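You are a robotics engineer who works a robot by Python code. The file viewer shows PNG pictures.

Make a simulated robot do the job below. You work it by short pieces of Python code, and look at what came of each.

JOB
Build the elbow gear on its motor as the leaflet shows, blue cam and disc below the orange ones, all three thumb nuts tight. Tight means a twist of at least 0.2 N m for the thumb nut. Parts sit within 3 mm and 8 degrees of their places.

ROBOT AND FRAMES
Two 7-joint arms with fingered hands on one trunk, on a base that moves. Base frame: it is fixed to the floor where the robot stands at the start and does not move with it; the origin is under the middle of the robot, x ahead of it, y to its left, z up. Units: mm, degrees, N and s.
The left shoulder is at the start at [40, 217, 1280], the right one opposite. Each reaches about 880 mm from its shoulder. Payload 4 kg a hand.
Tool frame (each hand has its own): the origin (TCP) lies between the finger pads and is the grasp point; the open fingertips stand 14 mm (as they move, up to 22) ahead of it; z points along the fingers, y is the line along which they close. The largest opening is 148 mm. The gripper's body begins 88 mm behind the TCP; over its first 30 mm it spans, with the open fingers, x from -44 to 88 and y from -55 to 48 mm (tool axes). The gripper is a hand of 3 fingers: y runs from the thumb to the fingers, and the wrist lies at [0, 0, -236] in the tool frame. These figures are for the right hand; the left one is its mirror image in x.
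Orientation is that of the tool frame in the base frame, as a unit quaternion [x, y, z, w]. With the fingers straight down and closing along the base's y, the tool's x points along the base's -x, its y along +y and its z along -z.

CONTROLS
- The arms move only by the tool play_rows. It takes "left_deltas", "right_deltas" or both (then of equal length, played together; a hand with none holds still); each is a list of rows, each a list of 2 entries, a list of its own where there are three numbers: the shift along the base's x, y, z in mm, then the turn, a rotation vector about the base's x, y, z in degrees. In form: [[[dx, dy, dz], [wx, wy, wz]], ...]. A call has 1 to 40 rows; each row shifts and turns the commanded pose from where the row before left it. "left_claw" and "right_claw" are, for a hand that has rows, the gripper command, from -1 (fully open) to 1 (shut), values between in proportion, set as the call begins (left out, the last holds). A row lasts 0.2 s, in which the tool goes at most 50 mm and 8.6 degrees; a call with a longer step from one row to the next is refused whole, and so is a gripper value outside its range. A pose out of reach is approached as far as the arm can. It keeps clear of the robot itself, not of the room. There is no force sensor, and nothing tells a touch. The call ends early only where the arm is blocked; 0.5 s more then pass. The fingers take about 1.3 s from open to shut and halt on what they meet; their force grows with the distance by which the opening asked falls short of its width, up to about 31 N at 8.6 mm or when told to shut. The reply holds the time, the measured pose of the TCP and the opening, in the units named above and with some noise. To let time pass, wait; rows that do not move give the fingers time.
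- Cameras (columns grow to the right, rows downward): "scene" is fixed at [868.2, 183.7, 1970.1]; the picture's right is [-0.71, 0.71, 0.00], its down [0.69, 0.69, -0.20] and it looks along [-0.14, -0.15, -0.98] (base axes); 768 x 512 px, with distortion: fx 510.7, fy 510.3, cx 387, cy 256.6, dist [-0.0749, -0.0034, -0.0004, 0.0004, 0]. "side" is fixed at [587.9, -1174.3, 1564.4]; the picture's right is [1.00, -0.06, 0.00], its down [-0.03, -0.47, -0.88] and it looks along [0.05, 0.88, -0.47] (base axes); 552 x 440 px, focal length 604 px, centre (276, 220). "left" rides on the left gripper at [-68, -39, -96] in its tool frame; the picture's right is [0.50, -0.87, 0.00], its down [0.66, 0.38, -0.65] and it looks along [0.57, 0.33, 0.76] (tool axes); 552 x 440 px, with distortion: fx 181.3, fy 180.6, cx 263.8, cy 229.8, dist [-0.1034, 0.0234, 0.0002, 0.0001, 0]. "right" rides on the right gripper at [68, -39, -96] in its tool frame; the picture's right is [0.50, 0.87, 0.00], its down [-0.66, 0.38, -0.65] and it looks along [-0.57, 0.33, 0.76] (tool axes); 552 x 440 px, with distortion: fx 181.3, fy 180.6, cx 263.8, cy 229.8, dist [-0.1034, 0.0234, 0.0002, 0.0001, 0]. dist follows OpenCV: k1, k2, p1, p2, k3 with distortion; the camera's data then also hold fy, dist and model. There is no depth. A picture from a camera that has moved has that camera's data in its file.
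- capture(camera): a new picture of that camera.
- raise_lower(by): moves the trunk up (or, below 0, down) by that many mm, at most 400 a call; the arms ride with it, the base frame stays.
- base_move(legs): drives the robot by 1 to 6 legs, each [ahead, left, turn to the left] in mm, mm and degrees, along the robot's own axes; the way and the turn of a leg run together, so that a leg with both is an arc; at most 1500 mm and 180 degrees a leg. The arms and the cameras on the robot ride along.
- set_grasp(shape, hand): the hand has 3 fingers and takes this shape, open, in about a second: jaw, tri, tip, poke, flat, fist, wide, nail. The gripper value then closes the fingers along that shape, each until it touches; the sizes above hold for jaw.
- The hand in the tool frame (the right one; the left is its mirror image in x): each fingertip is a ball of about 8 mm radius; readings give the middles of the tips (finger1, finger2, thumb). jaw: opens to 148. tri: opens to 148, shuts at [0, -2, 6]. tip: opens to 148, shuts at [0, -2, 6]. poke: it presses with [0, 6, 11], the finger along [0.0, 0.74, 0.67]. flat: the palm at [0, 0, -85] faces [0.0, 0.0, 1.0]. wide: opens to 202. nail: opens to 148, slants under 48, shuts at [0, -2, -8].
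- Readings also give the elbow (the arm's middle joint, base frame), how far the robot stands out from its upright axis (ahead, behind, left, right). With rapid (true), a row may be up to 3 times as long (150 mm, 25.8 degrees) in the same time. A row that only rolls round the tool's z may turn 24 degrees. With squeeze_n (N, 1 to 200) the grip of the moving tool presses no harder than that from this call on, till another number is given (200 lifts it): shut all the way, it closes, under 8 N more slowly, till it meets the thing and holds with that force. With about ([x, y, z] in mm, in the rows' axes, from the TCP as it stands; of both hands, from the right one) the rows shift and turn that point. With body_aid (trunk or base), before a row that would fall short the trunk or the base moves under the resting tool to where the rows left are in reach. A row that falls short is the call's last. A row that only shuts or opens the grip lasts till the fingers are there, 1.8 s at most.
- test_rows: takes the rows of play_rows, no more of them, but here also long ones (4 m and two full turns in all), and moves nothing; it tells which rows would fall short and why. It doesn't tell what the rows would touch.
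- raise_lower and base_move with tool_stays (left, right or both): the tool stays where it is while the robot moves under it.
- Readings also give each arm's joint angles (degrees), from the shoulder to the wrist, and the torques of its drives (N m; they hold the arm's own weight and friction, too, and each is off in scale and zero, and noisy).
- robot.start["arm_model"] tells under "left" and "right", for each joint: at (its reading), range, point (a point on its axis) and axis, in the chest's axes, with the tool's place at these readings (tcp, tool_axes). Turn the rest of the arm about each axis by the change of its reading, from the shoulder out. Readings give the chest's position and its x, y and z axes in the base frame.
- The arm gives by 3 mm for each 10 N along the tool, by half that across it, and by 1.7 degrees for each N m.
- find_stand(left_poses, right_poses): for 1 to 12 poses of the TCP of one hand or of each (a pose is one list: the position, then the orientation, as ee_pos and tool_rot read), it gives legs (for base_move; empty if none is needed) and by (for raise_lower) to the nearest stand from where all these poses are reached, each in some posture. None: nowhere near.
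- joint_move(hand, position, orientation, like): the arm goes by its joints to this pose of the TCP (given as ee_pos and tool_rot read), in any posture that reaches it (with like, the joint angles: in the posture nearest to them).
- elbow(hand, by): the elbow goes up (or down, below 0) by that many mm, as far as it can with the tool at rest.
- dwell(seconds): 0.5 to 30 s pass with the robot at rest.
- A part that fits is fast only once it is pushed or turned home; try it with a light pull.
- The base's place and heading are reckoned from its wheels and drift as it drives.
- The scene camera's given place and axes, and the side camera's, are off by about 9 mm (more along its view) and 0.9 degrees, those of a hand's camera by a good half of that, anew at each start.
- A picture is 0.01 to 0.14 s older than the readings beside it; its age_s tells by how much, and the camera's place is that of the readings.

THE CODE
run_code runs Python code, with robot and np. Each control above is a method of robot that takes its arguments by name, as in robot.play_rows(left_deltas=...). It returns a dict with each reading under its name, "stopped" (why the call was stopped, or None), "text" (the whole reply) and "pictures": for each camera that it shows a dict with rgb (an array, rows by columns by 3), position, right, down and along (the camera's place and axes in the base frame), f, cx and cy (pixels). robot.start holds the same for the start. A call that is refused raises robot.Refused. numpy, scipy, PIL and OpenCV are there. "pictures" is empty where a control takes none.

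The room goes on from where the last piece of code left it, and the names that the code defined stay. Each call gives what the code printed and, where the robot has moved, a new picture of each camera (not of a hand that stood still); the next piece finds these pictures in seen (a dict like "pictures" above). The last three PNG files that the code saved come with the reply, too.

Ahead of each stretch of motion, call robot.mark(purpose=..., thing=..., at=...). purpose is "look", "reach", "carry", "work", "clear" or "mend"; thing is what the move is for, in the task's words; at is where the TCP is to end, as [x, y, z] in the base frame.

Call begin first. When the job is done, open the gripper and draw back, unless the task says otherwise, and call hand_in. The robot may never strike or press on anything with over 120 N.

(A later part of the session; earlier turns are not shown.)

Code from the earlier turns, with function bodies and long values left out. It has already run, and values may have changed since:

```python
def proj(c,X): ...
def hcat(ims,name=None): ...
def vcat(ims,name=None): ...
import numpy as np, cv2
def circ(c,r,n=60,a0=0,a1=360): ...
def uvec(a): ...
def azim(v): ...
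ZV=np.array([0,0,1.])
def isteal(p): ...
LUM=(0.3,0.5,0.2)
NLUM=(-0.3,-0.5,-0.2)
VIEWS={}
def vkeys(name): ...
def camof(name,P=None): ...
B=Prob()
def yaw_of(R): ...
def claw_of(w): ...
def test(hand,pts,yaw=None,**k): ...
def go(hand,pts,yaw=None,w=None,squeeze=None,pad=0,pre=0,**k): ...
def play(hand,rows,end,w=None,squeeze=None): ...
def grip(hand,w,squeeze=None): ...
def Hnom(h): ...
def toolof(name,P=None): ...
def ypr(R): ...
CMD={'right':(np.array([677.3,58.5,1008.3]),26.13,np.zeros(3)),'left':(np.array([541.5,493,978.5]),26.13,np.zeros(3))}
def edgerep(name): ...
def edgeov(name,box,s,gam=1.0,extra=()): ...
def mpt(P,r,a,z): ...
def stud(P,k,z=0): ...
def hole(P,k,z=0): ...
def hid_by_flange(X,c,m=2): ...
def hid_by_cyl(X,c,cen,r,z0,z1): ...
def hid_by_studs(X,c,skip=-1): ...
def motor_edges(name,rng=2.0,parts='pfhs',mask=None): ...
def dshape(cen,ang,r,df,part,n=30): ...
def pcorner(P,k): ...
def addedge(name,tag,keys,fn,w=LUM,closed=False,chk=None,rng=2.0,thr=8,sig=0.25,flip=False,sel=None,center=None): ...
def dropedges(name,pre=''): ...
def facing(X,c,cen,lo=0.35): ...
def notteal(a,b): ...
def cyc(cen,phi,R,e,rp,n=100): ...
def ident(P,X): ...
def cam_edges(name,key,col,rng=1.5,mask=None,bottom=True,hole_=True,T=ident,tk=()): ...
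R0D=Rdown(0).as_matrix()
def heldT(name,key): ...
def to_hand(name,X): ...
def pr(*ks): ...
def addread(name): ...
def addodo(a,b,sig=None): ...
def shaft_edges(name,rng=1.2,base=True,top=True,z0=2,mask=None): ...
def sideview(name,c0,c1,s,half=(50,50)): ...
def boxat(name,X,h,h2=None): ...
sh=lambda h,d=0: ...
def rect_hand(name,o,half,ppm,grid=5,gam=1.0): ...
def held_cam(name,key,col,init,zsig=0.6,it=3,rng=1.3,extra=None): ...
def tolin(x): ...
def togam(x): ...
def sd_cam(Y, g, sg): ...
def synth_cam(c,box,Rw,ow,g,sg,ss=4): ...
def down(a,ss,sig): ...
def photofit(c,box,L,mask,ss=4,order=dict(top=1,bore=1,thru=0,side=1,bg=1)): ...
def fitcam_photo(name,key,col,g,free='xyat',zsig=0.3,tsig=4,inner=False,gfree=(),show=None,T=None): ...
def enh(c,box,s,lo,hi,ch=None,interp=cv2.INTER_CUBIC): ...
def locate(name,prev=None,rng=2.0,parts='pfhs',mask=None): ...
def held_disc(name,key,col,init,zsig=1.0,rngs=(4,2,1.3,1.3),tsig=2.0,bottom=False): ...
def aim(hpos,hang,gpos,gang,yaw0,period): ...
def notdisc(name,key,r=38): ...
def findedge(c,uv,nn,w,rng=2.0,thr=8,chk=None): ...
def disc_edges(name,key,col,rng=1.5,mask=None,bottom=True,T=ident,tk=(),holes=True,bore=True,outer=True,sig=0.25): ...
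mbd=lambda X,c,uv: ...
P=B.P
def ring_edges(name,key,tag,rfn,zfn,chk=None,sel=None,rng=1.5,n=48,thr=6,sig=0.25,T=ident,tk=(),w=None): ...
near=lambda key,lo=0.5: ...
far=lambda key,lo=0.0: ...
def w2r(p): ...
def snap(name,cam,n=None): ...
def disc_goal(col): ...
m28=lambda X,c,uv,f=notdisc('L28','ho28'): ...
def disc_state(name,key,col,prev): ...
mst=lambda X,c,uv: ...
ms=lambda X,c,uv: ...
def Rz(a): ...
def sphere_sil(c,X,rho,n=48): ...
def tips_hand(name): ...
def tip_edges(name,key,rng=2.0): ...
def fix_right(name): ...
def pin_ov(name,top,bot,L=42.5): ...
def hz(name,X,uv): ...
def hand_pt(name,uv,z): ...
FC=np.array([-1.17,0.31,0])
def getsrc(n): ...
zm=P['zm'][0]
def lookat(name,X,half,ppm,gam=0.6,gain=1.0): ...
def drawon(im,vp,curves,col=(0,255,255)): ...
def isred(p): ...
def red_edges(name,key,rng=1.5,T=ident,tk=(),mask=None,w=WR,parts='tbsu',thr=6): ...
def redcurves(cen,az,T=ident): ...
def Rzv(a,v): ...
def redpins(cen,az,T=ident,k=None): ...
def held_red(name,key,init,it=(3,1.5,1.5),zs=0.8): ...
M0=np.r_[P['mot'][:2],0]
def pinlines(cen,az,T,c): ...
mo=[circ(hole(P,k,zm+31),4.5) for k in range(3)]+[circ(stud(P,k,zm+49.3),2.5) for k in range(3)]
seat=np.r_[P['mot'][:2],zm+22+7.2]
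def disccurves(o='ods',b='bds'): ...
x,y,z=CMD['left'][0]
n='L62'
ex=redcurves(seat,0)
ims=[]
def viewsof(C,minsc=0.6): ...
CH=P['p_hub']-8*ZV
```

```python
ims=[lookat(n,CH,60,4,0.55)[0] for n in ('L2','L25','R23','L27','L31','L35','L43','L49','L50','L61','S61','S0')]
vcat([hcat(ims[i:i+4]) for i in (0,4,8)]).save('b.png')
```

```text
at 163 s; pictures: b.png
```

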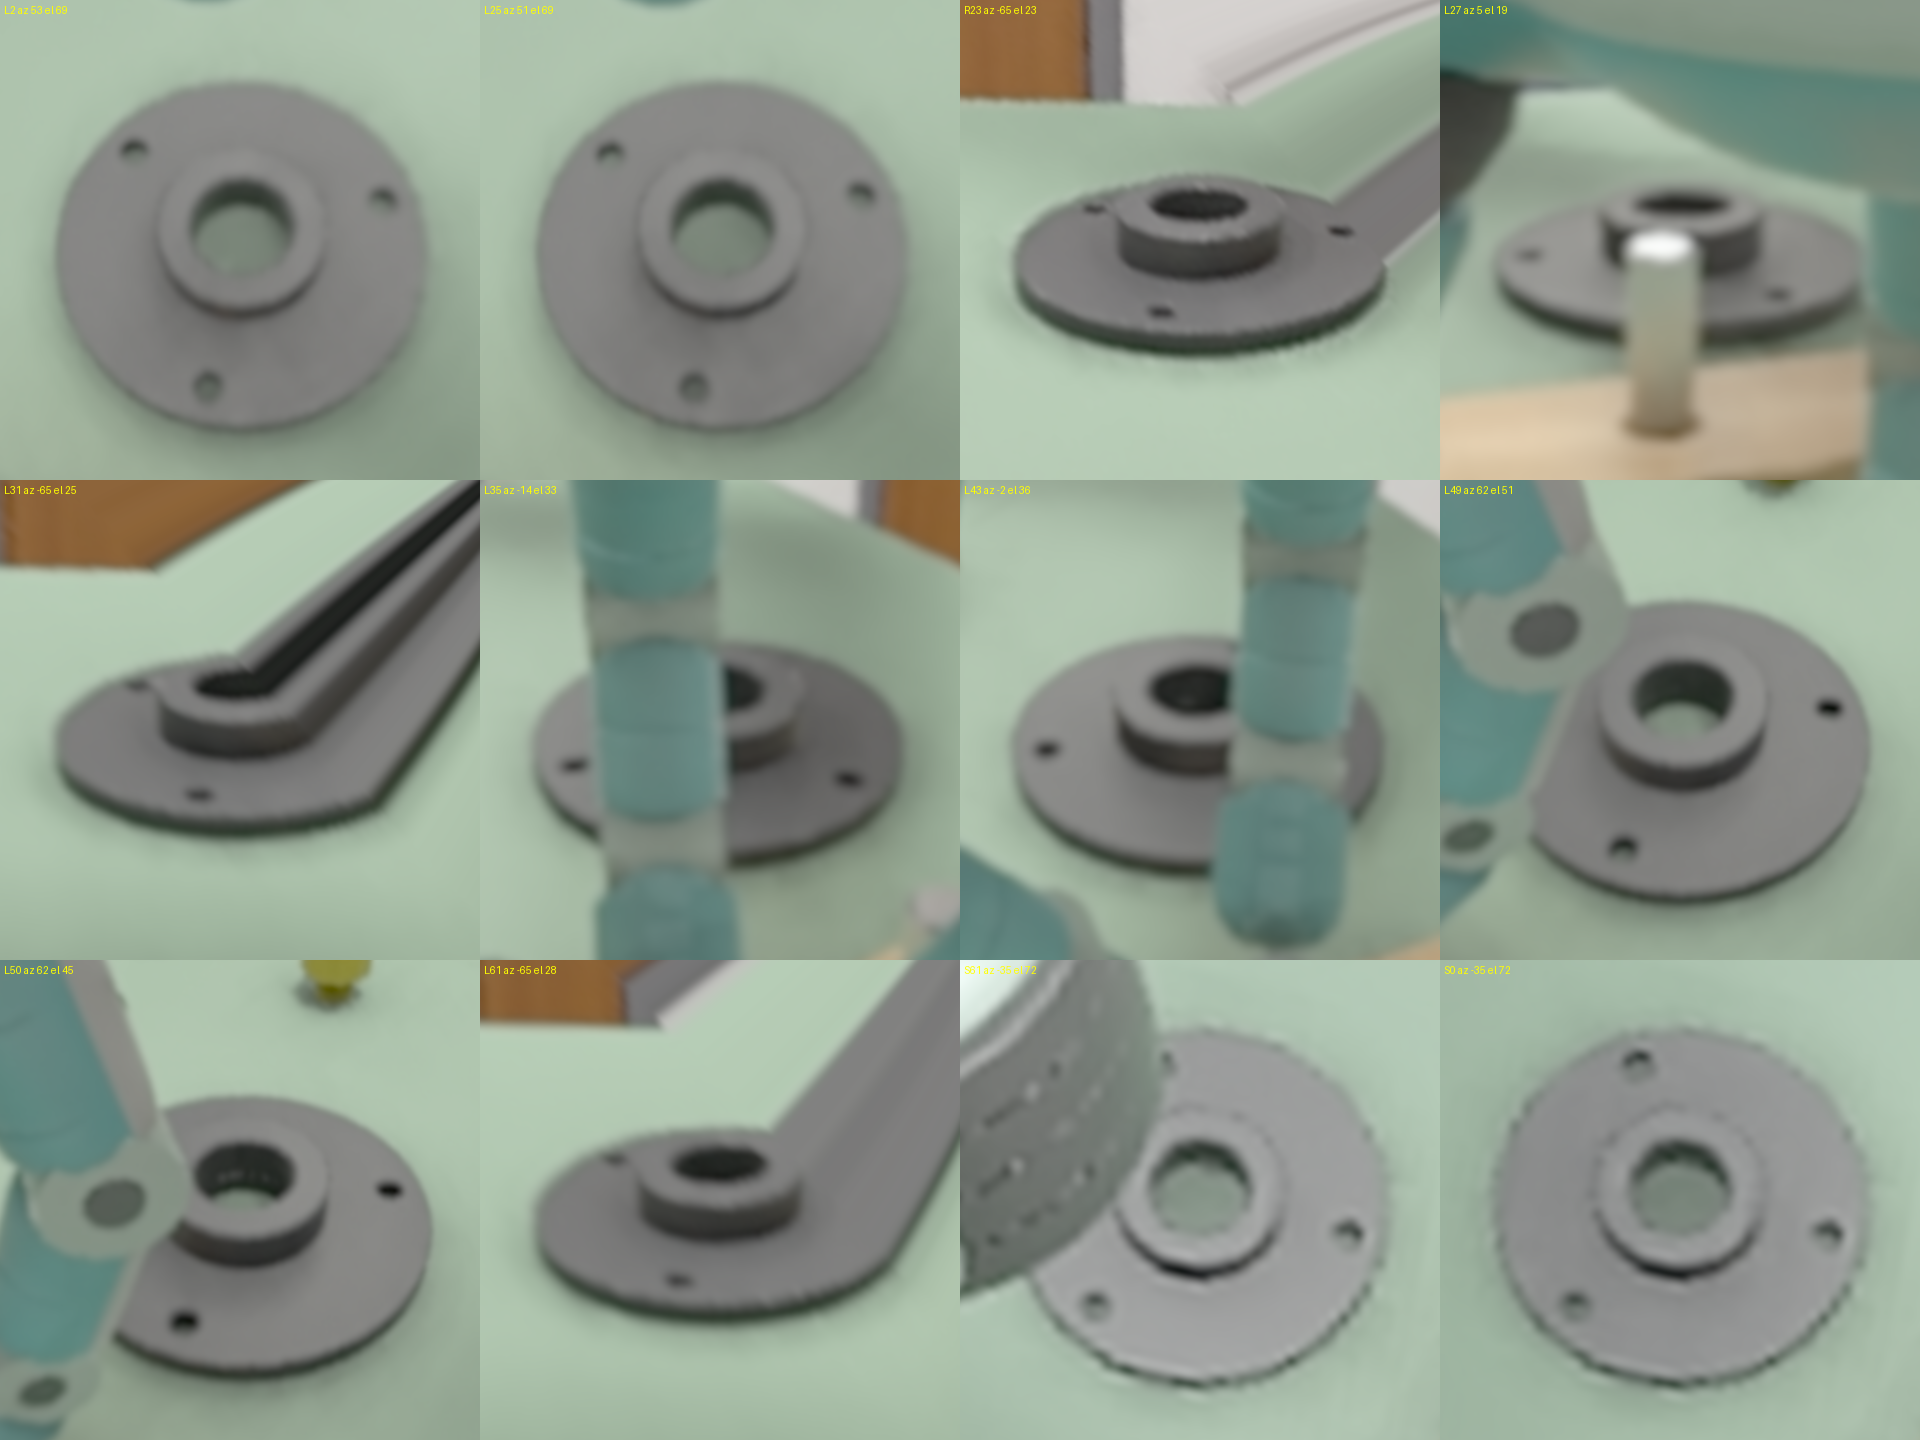

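```python
B.par('cov',[564.5,407.2,826.5,-79],[5,5,3,10]); B.par('covg',[46,5,20,12,12.2,3.5,37.8],[3,3,3,3,2,1,0.3])
def isdk(p): return (p.max(1)-p.min(1)<0.2*p.max(1)+4)&(p.mean(1)<125)
def cov_edges(name,key,rng=1.5,T=ident,tk=(),mask=None,parts='tbhiof',thr=5):
    m=(lambda X,c,uv:np.ones(len(X),bool)) if mask is None else mask
    ks=[key,'covg']+list(tk); cen=lambda P,dz=0:P[key][:3]+dz*ZV; C=lambda P,dz=0:T(P,cen(P,dz)[None]); G=lambda P:P['covg']
    def fc(X,c,o=None):
        o=C(B.P)[0] if o is None else o; u=(c['position']-o)[:2]; return ((X-o)[:,:2]@u)/np.linalg.norm(u)/np.linalg.norm((X-o)[:,:2],axis=1)
    hh=lambda X,c:~hid_by_cyl(X,c,C(B.P)[0],G(B.P)[2]+1,C(B.P)[0][2]+.5,C(B.P)[0][2]+G(B.P)[3])
    ok=lambda a,b:isdk(a)&~isteal(b)&~isteal(a); ok2=lambda a,b:~isteal(b)&~isteal(a)
    if 't' in parts: addedge(name,key+'t',ks,lambda P,c:T(P,circ(cen(P,-0.2),G(P)[0]-0.2,120)),None,True,lambda a,b:ok(a,b)&(b.mean(1)>a.mean(1)+15),rng,thr,center=lambda P,X:C(P),sel=lambda X,c,uv:m(X,c,uv)&(fc(X,c)<0.1)&hh(X,c))
    if 'b' in parts: addedge(name,key+'b',ks,lambda P,c:T(P,circ(cen(P,0.2-G(P)[1]),G(P)[0]-0.2,120)),NLUM,True,ok2,rng,thr,center=lambda P,X:C(P,-5),sel=lambda X,c,uv:m(X,c,uv)&(fc(X,c)>0.55),sig=0.4)
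    if 'h' in parts: addedge(name,key+'h',ks,lambda P,c:T(P,circ(cen(P,G(P)[3]-0.5),G(P)[2],60)),LUM,True,ok2,rng,thr,center=lambda P,X:C(P,12),sel=lambda X,c,uv:m(X,c,uv)&(fc(X,c)>0.6),sig=0.4)
    if 'f' in parts: addedge(name,key+'f',ks,lambda P,c:T(P,circ(cen(P),G(P)[2],60)),NLUM,True,ok2,rng,thr,center=lambda P,X:C(P),sel=lambda X,c,uv:m(X,c,uv)&(fc(X,c)>0.6),sig=0.4)
    if 'i' in parts: addedge(name,key+'i',ks,lambda P,c:T(P,circ(cen(P,G(P)[3]),G(P)[4],40)),NLUM,True,ok2,rng,thr,center=lambda P,X:C(P,12),sel=m,sig=0.3)
    if 'o' in parts:
      for k in range(3):
        hc=lambda P,k=k:cen(P)+G(P)[6]*uvec(P[key][3]+120*k)
        addedge(name,key+'o%d'%k,ks,lambda P,c,hc=hc:T(P,circ(hc(P),G(P)[5],16)),NLUM,True,ok2,rng,thr,center=lambda P,X,hc=hc:T(P,hc(P)[None]),sel=lambda X,c,uv:m(X,c,uv)&hh(X,c),sig=0.3)
CV=['L2','L25','R21','R23','R24','L33','L35','L43','L49','L50','L51','S0','L62']
for rg in (2.5,1.8,1.3,1.3):
    for n in CV: cov_edges(n,'cov',rg)
    B.solve(['cov','covg']+['v_'+n for n in CV],it=3)
pr('cov','covg')
def covcurves(cv,T=ident):
    g=P['covg']; cen=np.array(cv[:3]); cl=lambda X:np.vstack([X,X[:1]])
    out=[circ(cen,g[0]),circ(cen-g[1]*ZV,g[0]),circ(cen+g[3]*ZV,g[2]),circ(cen,g[2]),circ(cen+g[3]*ZV,g[4])]+[circ(cen+g[6]*uvec(cv[3]+120*k),g[5],20) for k in range(3)]
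    return [cl(T(P,X)) for X in out]
ims=[]
for n in ('L2','R23','L43','L49','L50','S0'):
    im,vp=lookat(n,CH,55,5.5,0.55); ims.append(drawon(im,vp,covcurves(P['cov'])))
vcat([hcat(ims[i:i+3]) for i in (0,3)]).save('b.png')
```

```text
cov [564.46 407.32 827.53 -78.79] sd [0.06 0.06 0.08 0.06]
   covg [47.42  7.04 20.55 12.06 12.85  3.75 38.04] sd [0.04 0.09 0.05 0.05 0.03 0.03 0.04]
at 163 s; pictures: b.png
```

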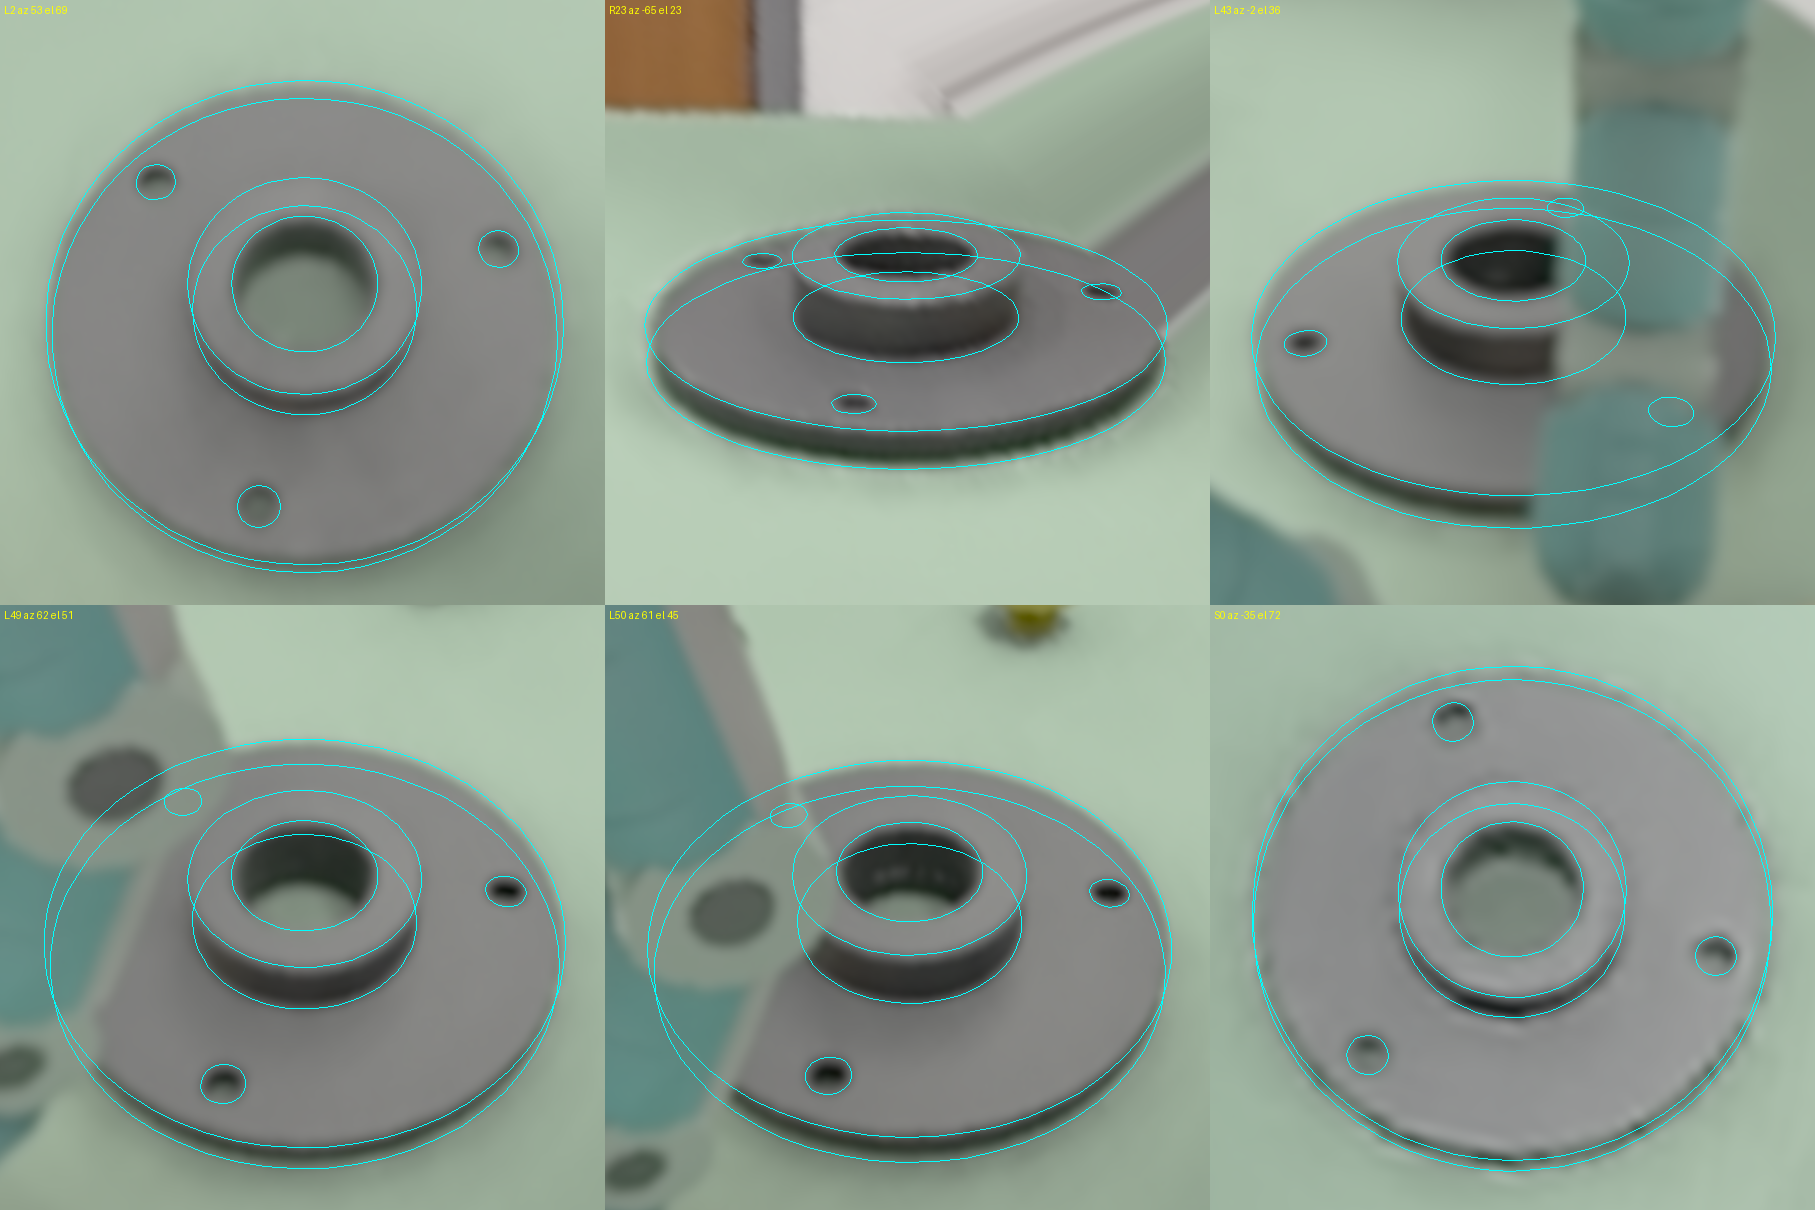

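```python
tg=w2r(P['cov'][:3]-Rzv(71.2,FC))-np.array([-1.6,0,2.8]); print(tg)
pts=[[635,150,985],[tg[0],tg[1]-10,950],[tg[0],tg[1],845]]
test('left',pts,71.4)
robot.mark(purpose='reach',thing='black cover',at=[float(tg[0]),float(tg[1]),839.6])
r=go('left',pts,71.4,w=56,yspan=(0,0.8))
snap('L63','left'); n='L63'
for rg in (3,1.8,1.3): cov_edges(n,'cov',rg); B.solve(['v_'+n])
p,R=toolof(n); fc=p+R@R0D.T@np.r_[FC[:2],0]; d=P['cov'][:3]-fc; print(p,ypr(R),d); edgerep(n)
edgeov(n,boxat(n,P['cov'][:3],85),5.5,gam=0.6).save('b.png')
```

```text
[564.17 409.73 824.73]
17 every row is in reach
left fingertips at the last pose, as now bent (base frame): [[558.0, 434.0, 841.0], [544.0, 392.0, 841.0], [586.0, 402.0, 841.0]]
stopped None t 167.1 base [238.1, -62.5, 3.7] chest [244.8, -61.8, 1070.9]
left [563.6 410.5 846.3] yaw,ty,tx [71.36 -0.21  0.29] open 55.6 elbow [305.0, 519.3, 1083.2]
   q [106.8, 85.5, -105.3, 118.8, -124.2, 110.2, -24.7] tau [8.89, -4.25, 6.8, -1.5, -0.05, -0.05, -0.06] tips [[-31.3, 17.8, 5.8], [30.8, 17.5, 6.2], [-0.2, -35.7, 5.3]]
   rows 17 cmd [564.17 409.73 845.  ] 71.4 meas-cmd [-0.57  0.77  1.3 ]
L63 tool from camera [565.33 408.34 848.09] [70.96 -0.18  0.25] (reckoned)-cmd [-1.41  0.01  3.09]
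[565.08 408.97 847.61] [71.   -0.18  0.28] [  0.06  -0.65 -20.07]
L63 covt:45 +0.08/0.09 covb:33 +0.11/0.13 covh:18 -0.20/0.52 covi:40 -0.14/0.28 covo0:16 +0.01/0.19 covo1:16 -0.38/0.29 covo2:16 +0.05/0.19
at 167 s; pictures: scene, left, side, b.png
```

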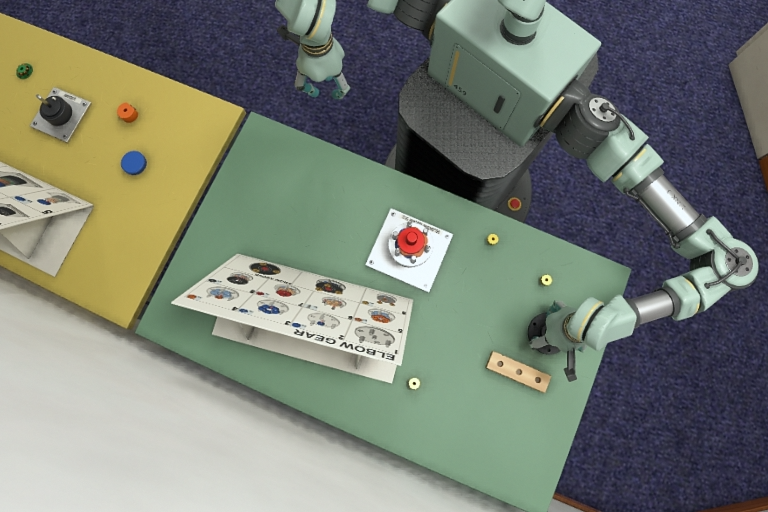

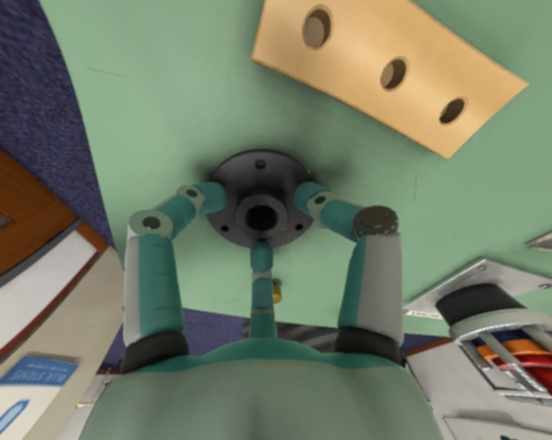

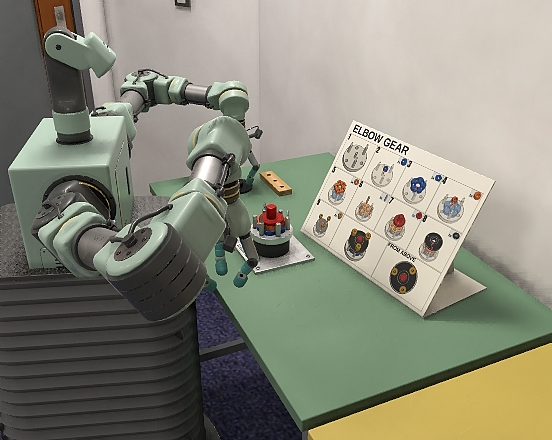

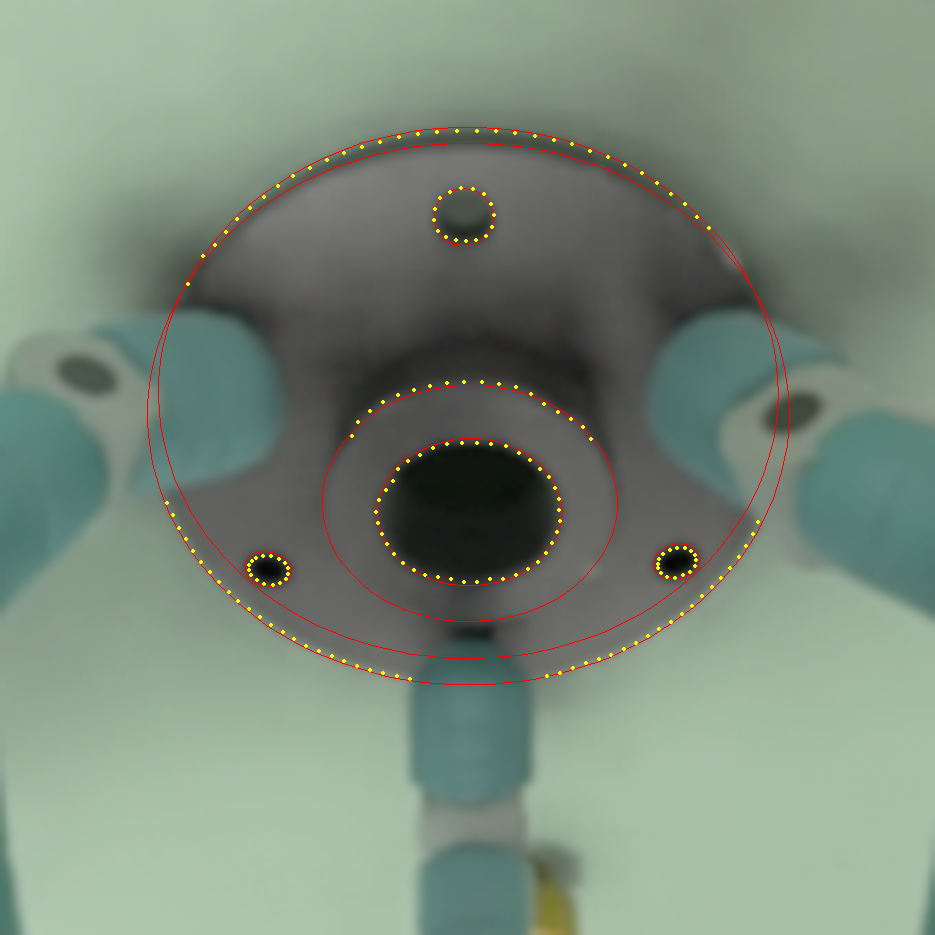

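```python
x,y,z=CMD['left'][0]
r=go('left',[[x+0.1,y-0.7,z-5.1]],step=4)
r=grip('left',0,10)
snap('L64','left'); n='L64'
def held_cov(name,key,init,it=(2.5,1.5,1.3),zs=1.0,parts='tbhio',mask=None):
    B.par(key,init,[5,5,zs,10]); B.par(key+'_t',[0,0],2.0); T=heldT(name,key)
    for rg in it: cov_edges(name,key,rg,T=T,tk=[key+'_t'],parts=parts,mask=mask); B.solve([key,key+'_t'])
    pr(key,key+'_t'); edgerep(name); return T
T=held_cov(n,'hc64',[FC[0],FC[1],-15,-29.8])
edgeov(n,boxat(n,P['cov'][:3],85),5.5,gam=0.6).save('b.png')
```

```text
stopped None t 167.8 base [238.1, -62.5, 3.7] chest [244.6, -61.9, 1070.9]
left [563.  408.2 843.8] yaw,ty,tx [71.36 -0.21  0.29] open 56.0 elbow [301.1, 519.4, 1079.8]
   q [106.2, 85.5, -105.4, 119.0, -124.1, 109.4, -24.1] tau [7.93, -4.05, 6.1, -1.49, -0.12, -0.29, -0.13] tips [[-31.3, 17.8, 5.8], [30.8, 17.5, 6.2], [-0.2, -35.7, 5.3]]
   rows 2 cmd [564.27 409.03 839.9 ] 71.4 meas-cmd [-1.27 -0.83  3.9 ]
stopped None t 169.4 base [238.1, -62.5, 3.7] chest [244.6, -61.8, 1070.9]
left [563.4 409.  842.7] yaw,ty,tx [71.36 -0.05  0.32] open 39.3 elbow [302.7, 519.0, 1082.1]
   q [106.1, 85.5, -105.5, 119.0, -124.2, 109.2, -24.0] tau [8.69, -3.67, 6.63, -0.87, -0.14, -0.24, -0.04] tips [[-22.8, 13.7, 6.3], [23.2, 13.2, 4.7], [-0.7, -25.9, 5.9]]
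   rows 1 cmd [564.27 409.03 839.9 ] 71.4 meas-cmd [-0.87 -0.03  2.8 ]
L64 tool from camera [565.08 407.96 842.52] [70.93 -0.1   0.31] (reckoned)-cmd [-1.75  0.34  2.62]
   hc64 [ -0.97   0.11 -15.59 -29.89] sd [0.08 0.06 0.13 0.1 ]
   hc64_t [-0.02  0.34] sd [0.12 0.12]
L64 hc64t:37 +0.07/0.12 hc64b:35 +0.14/0.24 hc64h:13 -0.11/0.46 hc64i:40 -0.25/0.33 hc64o0:16 -0.26/0.24 hc64o1:16 +0.10/0.19 hc64o2:16 -0.05/0.22
at 169 s; pictures: scene, left, side, b.png
```

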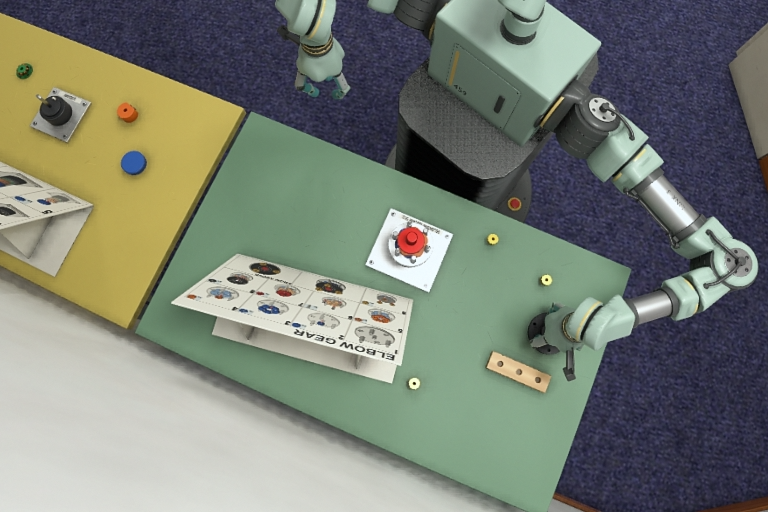

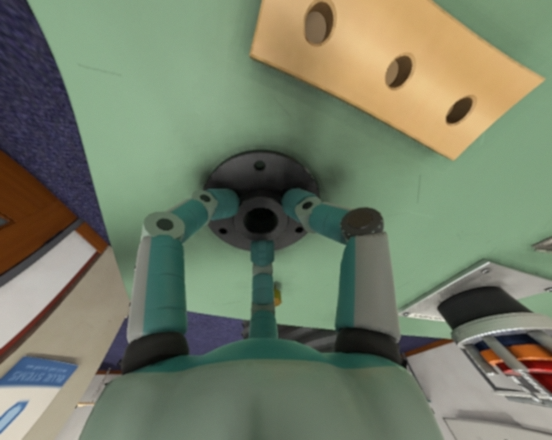

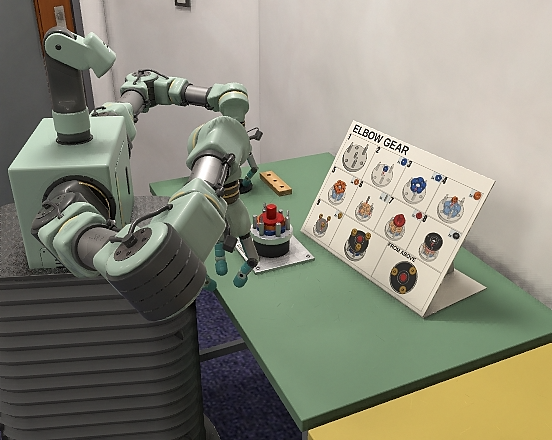

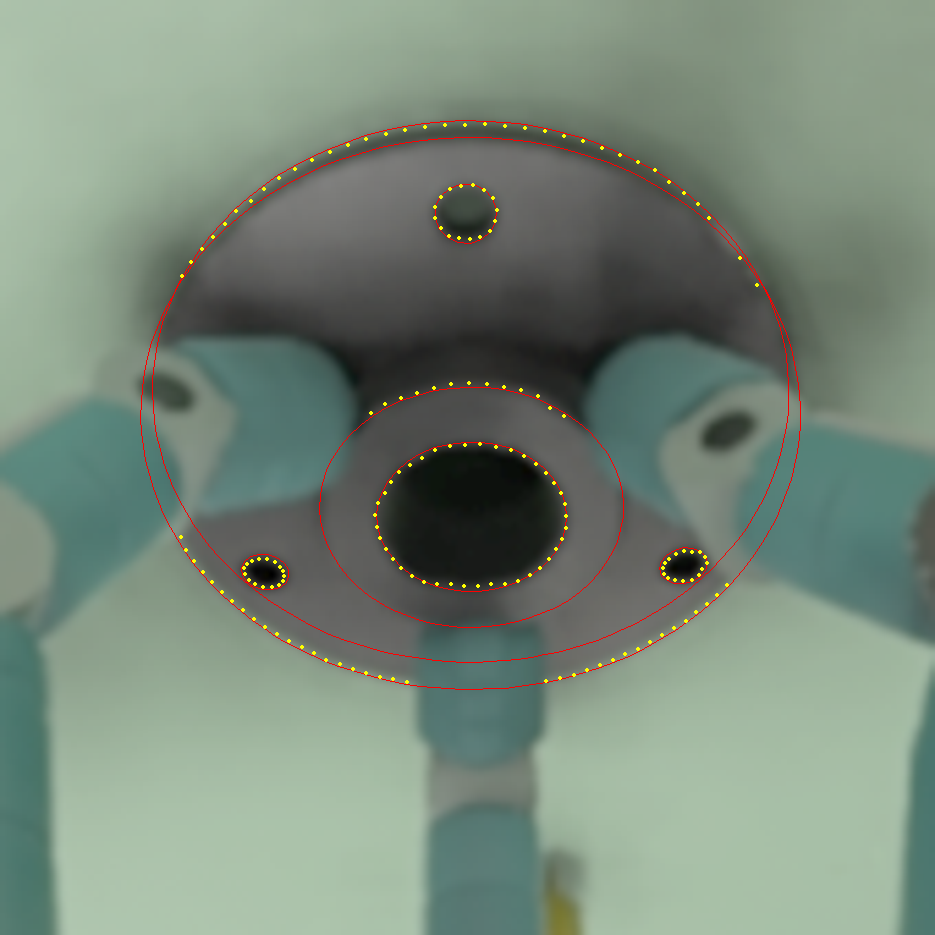

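```python
tg=w2r(M0+np.array([-0.2,-0.7,0])-Rzv(21.06,P['hc64']))-np.array([-1.4,0,0]); print(tg)
robot.mark(purpose='carry',thing='black cover',at=[float(tg[0]),float(tg[1]),933])
x,y,z=CMD['left'][0]
r=go('left',[[x,y,930],[610,230,990],[tg[0],tg[1]+2,1005],[tg[0],tg[1],965]],21.1,yspan=(0.12,0.85),step=30)
snap('L65','left'); snap('D65','side',16); n='L65'
T=held_cov(n,'hc65',P['hc64'],parts='thio'); cen=T(P,P['hc65'][None,:3])[0]
mcov=lambda X,c,uv:mst(X,c,uv)&~hid_by_cyl(X,c,cen,50,cen[2]-7,cen[2])
p,R=locate(n,rng=3,mask=mcov,parts='pf'); edgerep(n)
cen=T(P,P['hc65'][None,:3])[0]; print(cen-M0,'hole az',P['hc65'][3]+ypr(R)[0])
im,vp=lookat('D65',cen-15*ZV,65,6,0.6)
hcat([edgeov(n,boxat(n,cen,85),5,gam=0.6,extra=[circ(stud(P,k,zm+49.3),2.5) for k in range(3)]),drawon(im,vp,covcurves(P['hc65'],T)+mo)]).save('b.png')
```

```text
[648.49  50.41   0.  ]
stopped None t 174.8 base [238.1, -62.5, 3.7] chest [245.7, -64.8, 1069.4]
left [649.5  49.7 967.4] yaw,ty,tx [21.2  -0.36 -0.05] open 39.0 elbow [573.1, 319.0, 1178.9]
   q [109.0, 28.4, -88.3, 113.3, -108.5, 113.8, -24.2] tau [18.24, 0.05, 6.82, -2.73, -0.16, -0.16, -0.04] tips [[-22.8, 13.7, 6.3], [23.2, 13.2, 4.7], [-0.7, -25.9, 5.9]]
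   rows 21 cmd [648.49  50.41 965.  ] 21.1 meas-cmd [ 1.01 -0.71  2.4 ]
L65 tool from camera [648.    48.62 968.78] [20.83 -0.46  0.02] (reckoned)-cmd [-1.19  0.05  3.78]
   hc65 [ -0.23  -0.48 -15.03 -30.39] sd [0.13 0.09 0.21 0.11]
   hc65_t [-0.7  0.2] sd [0.14 0.18]
L65 hc65t:21 -0.01/0.09 hc65h:13 -0.03/0.50 hc65i:36 +0.00/0.49 hc65o0:12 -0.16/0.45 hc65o1:11 -0.04/0.18 hc65o2:12 -0.06/0.38
L65 tool [648.28  48.8  968.4 ] [20.88 -0.36 -0.  ] -cmd [-0.21 -1.61  3.4 ] sd [0.19 0.19 0.14]
L65 hc65t:21 -0.02/0.09 hc65h:13 -0.01/0.50 hc65i:36 +0.01/0.49 hc65o0:12 -0.14/0.46 hc65o1:11 -0.04/0.18 hc65o2:12 -0.07/0.38 pl0:50 -0.03/0.10 pl1:50 -0.05/0.09 pl2:17 -0.02/0.07 pl3:5 +0.06/0.02 fl:25 +0.34/0.47
[  1.28  -0.76 953.37] hole az -9.50483033735107
at 175 s; pictures: scene, left, side, b.png
```

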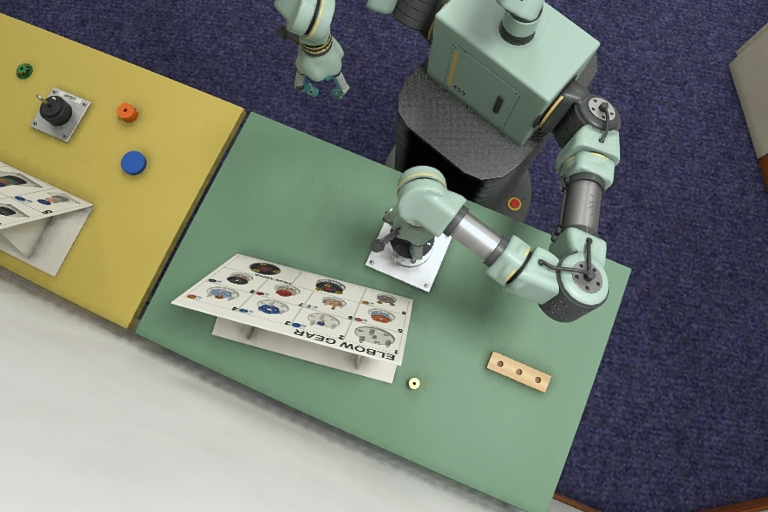

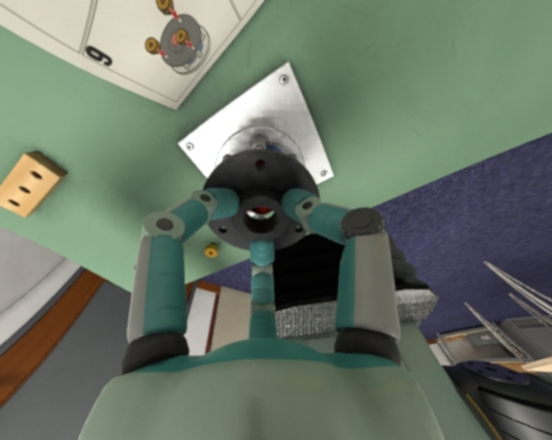

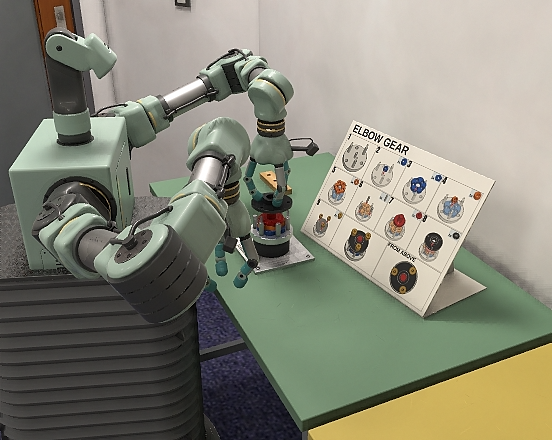

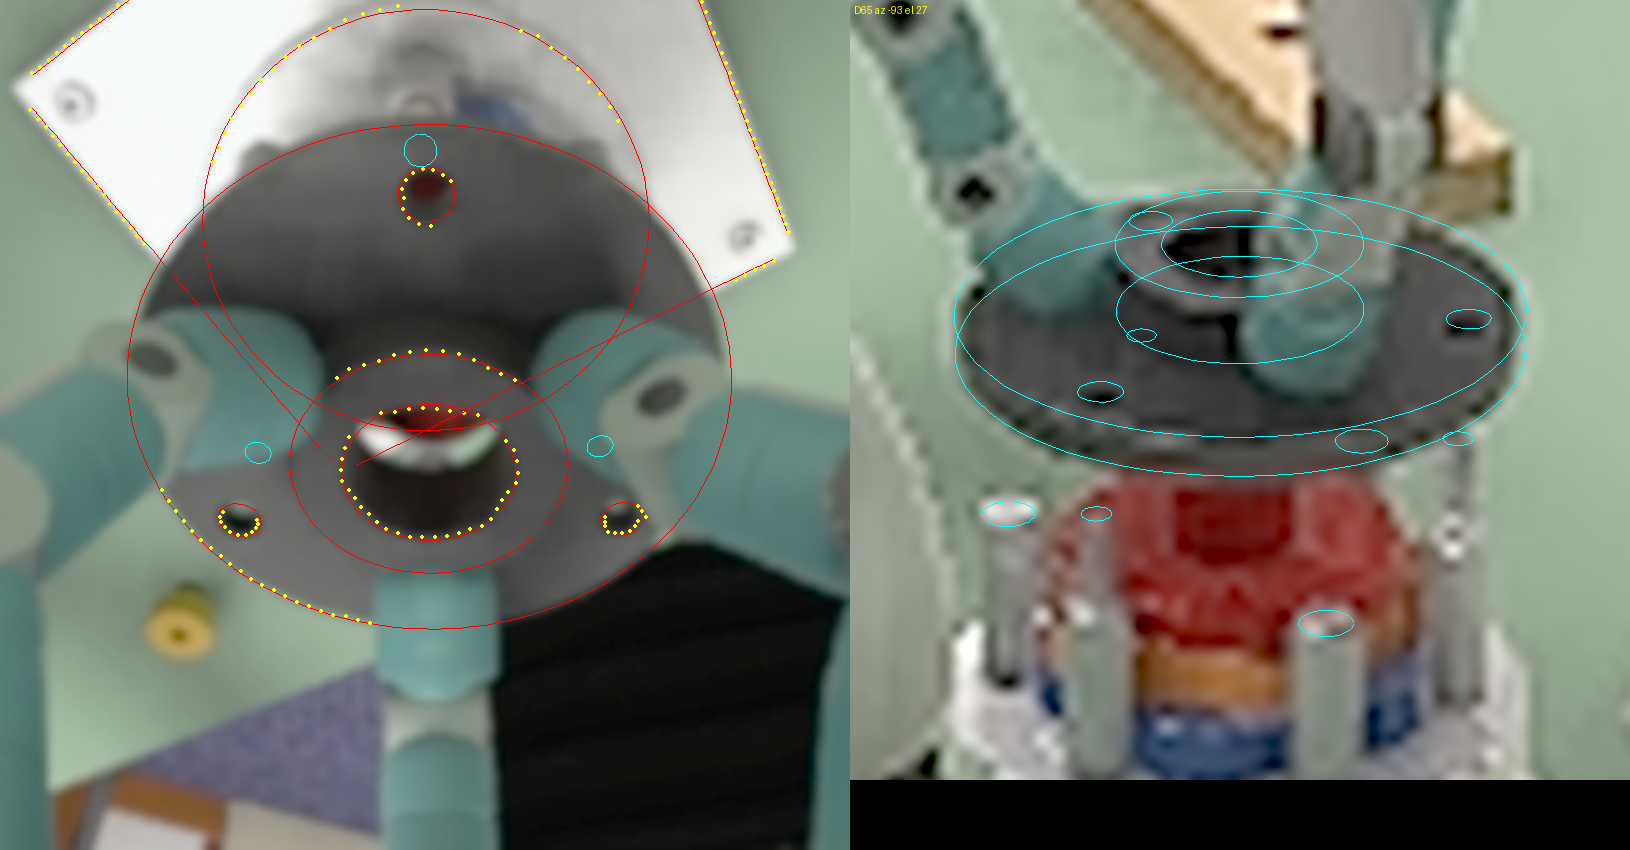

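```python
def held_cov2(name,key,init,it=(2.5,1.5,1.3)):
    B.par(key,init,[3,3,0.5,3]); B.par(key+'_t',[0,0.3],1.0); T=heldT(name,key); B.par('rb_'+name,[0],0.5)
    cen=lambda P,dz=0:P[key][:3]+dz*ZV; C=lambda P,dz=0:T(P,cen(P,dz)[None]); ks=[key,key+'_t','rb_'+name]
    def fc(X,c): o=C(B.P)[0]; u=(c['position']-o)[:2]; return ((X-o)[:,:2]@u)/np.linalg.norm(u)/np.linalg.norm((X-o)[:,:2],axis=1)
    ok=lambda a,b:isdk(a)&~isteal(b)&~isteal(a)
    for rg in it:
        addedge(name,key+'t',ks,lambda P,c:T(P,circ(cen(P,-0.2),P['covg'][0]-0.2+P['rb_'+name][0],120)),None,True,ok,rg,5,center=lambda P,X:C(P),sel=lambda X,c,uv:fc(X,c)<0.5)
        addedge(name,key+'b',ks,lambda P,c:T(P,circ(cen(P,0.2-P['covg'][1]),P['covg'][0]-0.2+P['rb_'+name][0],120)),None,True,ok,rg,5,center=lambda P,X:C(P,-5),sel=lambda X,c,uv:fc(X,c)>0.65)
        cov_edges(name,key,rg,T=T,tk=[key+'_t'],parts='hio'); B.solve(ks)
    pr(*ks); edgerep(name); return T
T=held_cov2('L65','hc65',P['hc64']); cen=T(P,P['hc65'][None,:3])[0]; print(cen-M0,'hole az',P['hc65'][3]+ypr(R)[0])
hcat([edgeov(m,(195,140,325,260),7,gam=0.6) for m in('L64','L65')]).save('b.png')
```

```text
hc65 [ -0.29  -0.36 -15.17 -30.46] sd [0.11 0.07 0.19 0.11]
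   hc65_t [-0.19 -0.01] sd [0.12 0.13]
   rb_L65 [-0.38] sd [0.08]
L65 pl0:50 -0.03/0.10 pl1:50 -0.05/0.09 pl2:17 -0.02/0.07 pl3:5 +0.06/0.02 fl:25 +0.34/0.47 hc65t:44 -0.02/0.26 hc65b:26 +0.11/0.31 hc65h:13 -0.13/0.55 hc65i:36 -0.01/0.49 hc65o0:12 -0.21/0.44 hc65o1:12 +0.11/0.11 hc65o2:12 -0.32/0.45
[  1.18  -0.67 953.24] hole az -9.579024219625794
at 175 s; pictures: b.png
```

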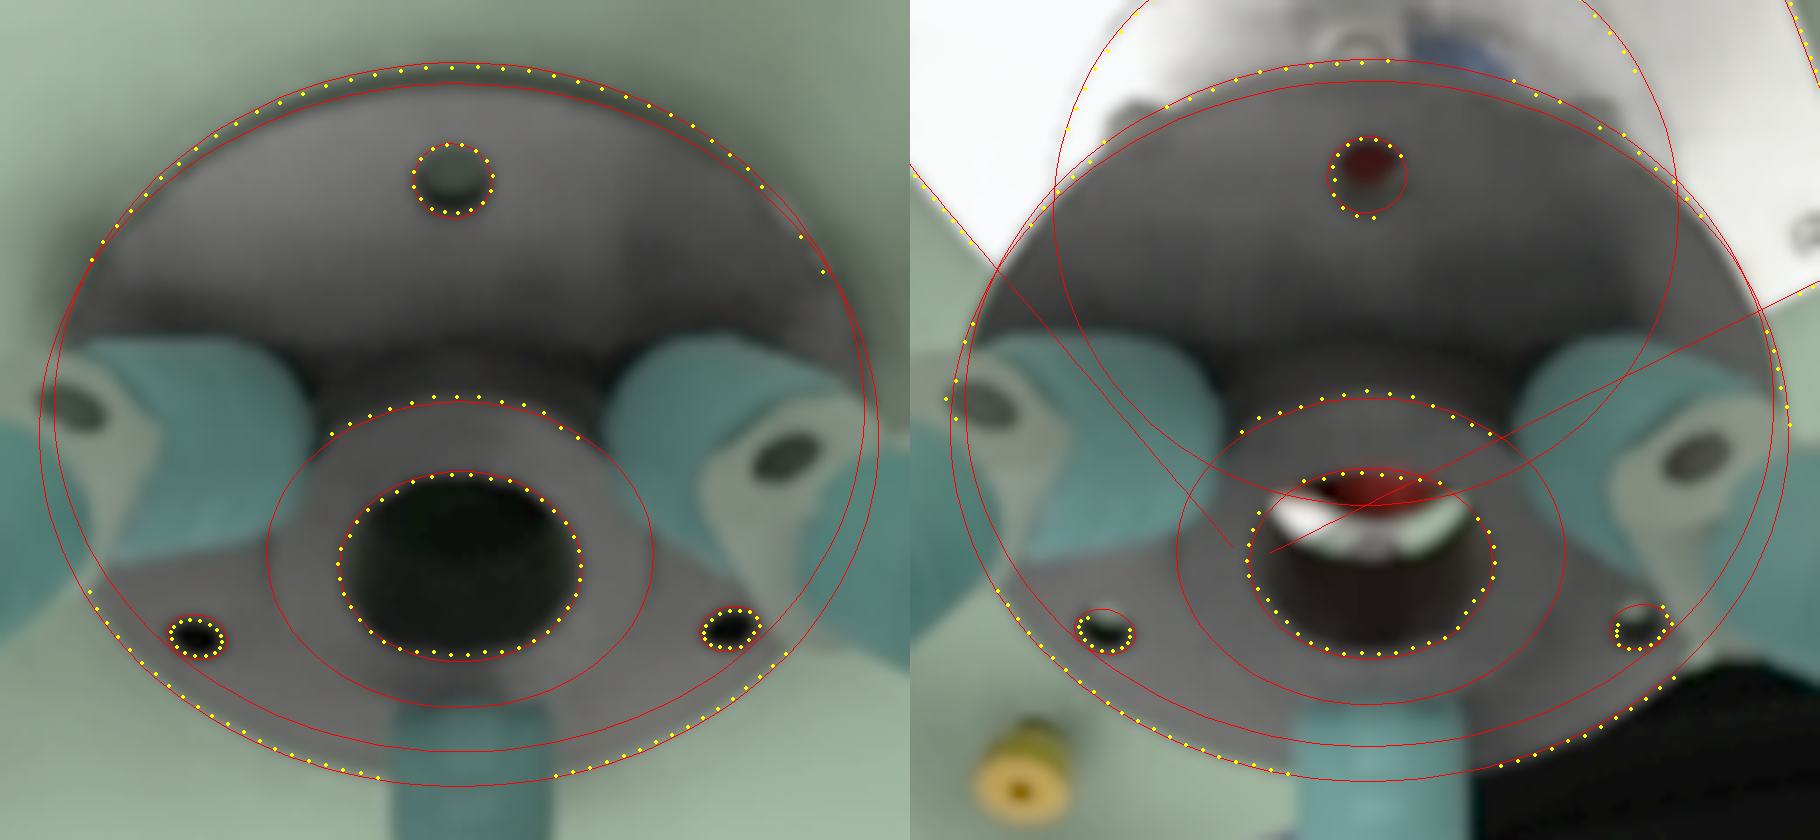

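```python
x,y,z=CMD['left'][0]
r=go('left',[[x-1.1,y+0.15,z-4],[x-1.1,y+0.15,z-12.7]],21.75,step=4.5,yspan=(0,0.5))
snap('L66','left'); snap('D66','side',16); n='L66'
def covcheck(n,prev):
    global cen,T
    T=held_cov2(n,'hc'+n[1:],P[prev]); k='hc'+n[1:]; cen=T(P,P[k][None,:3])[0]
    p,R=locate(n,rng=3,mask=lambda X,c,uv:mst(X,c,uv)&~hid_by_cyl(X,c,cen,50,cen[2]-7,cen[2]),parts='pf')
    cen=T(P,P[k][None,:3])[0]; print(cen-M0,'over face',cen[2]-zm,'hole az',P[k][3]+ypr(R)[0])
    im,vp=lookat('D'+n[1:],cen-15*ZV,65,6,0.6)
    return hcat([edgeov(n,(195,130,325,260),7,gam=0.6,extra=[circ(stud(P,k,zm+49.3),2.5) for k in range(3)]),drawon(im,vp,covcurves(P[k],T)+mo)])
covcheck(n,'hc65').save('b.png')
```

```text
stopped None t 176.1 base [238.1, -62.5, 3.7] chest [245.1, -63.3, 1069.4]
left [646.   53.7 955.1] yaw,ty,tx [21.68 -0.34  0.06] open 32.4 elbow [577.6, 325.5, 1173.6]
   q [107.6, 28.8, -88.8, 114.4, -109.5, 113.0, -22.5] tau [17.36, -1.92, 6.77, -2.68, -0.25, -0.87, -0.05] tips [[-19.3, 8.9, 4.4], [17.8, 10.0, 4.0], [0.0, -16.0, 1.4]]
   rows 4 cmd [647.39  50.56 952.3 ] 21.75 meas-cmd [-1.39  3.14  2.8 ]
L66 tool from camera [647.67  51.29 956.24] [21.52 -0.22  0.21] (reckoned)-cmd [-0.43  2.56  3.94]
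   hc66 [  0.4   -0.54 -15.64 -27.45] sd [0.24 0.18 0.37 0.49]
   hc66_t [-1.6   1.77] sd [0.36 0.22]
   rb_L66 [0.62] sd [0.17]
L66 hc66t:15 -0.09/0.46 hc66b:6 +0.10/0.65 hc66i:7 +0.04/0.45 hc66o1:6 +0.31/0.67
L66 tool [646.46  51.82 955.39] [21.5  -0.25  0.15] -cmd [-0.93  1.26  3.09] sd [0.19 0.18 0.13]
[  0.05   2.49 939.75] over face 58.17774975319969 hole az -5.954354394995306
at 177 s; pictures: scene, left, side, b.png
```

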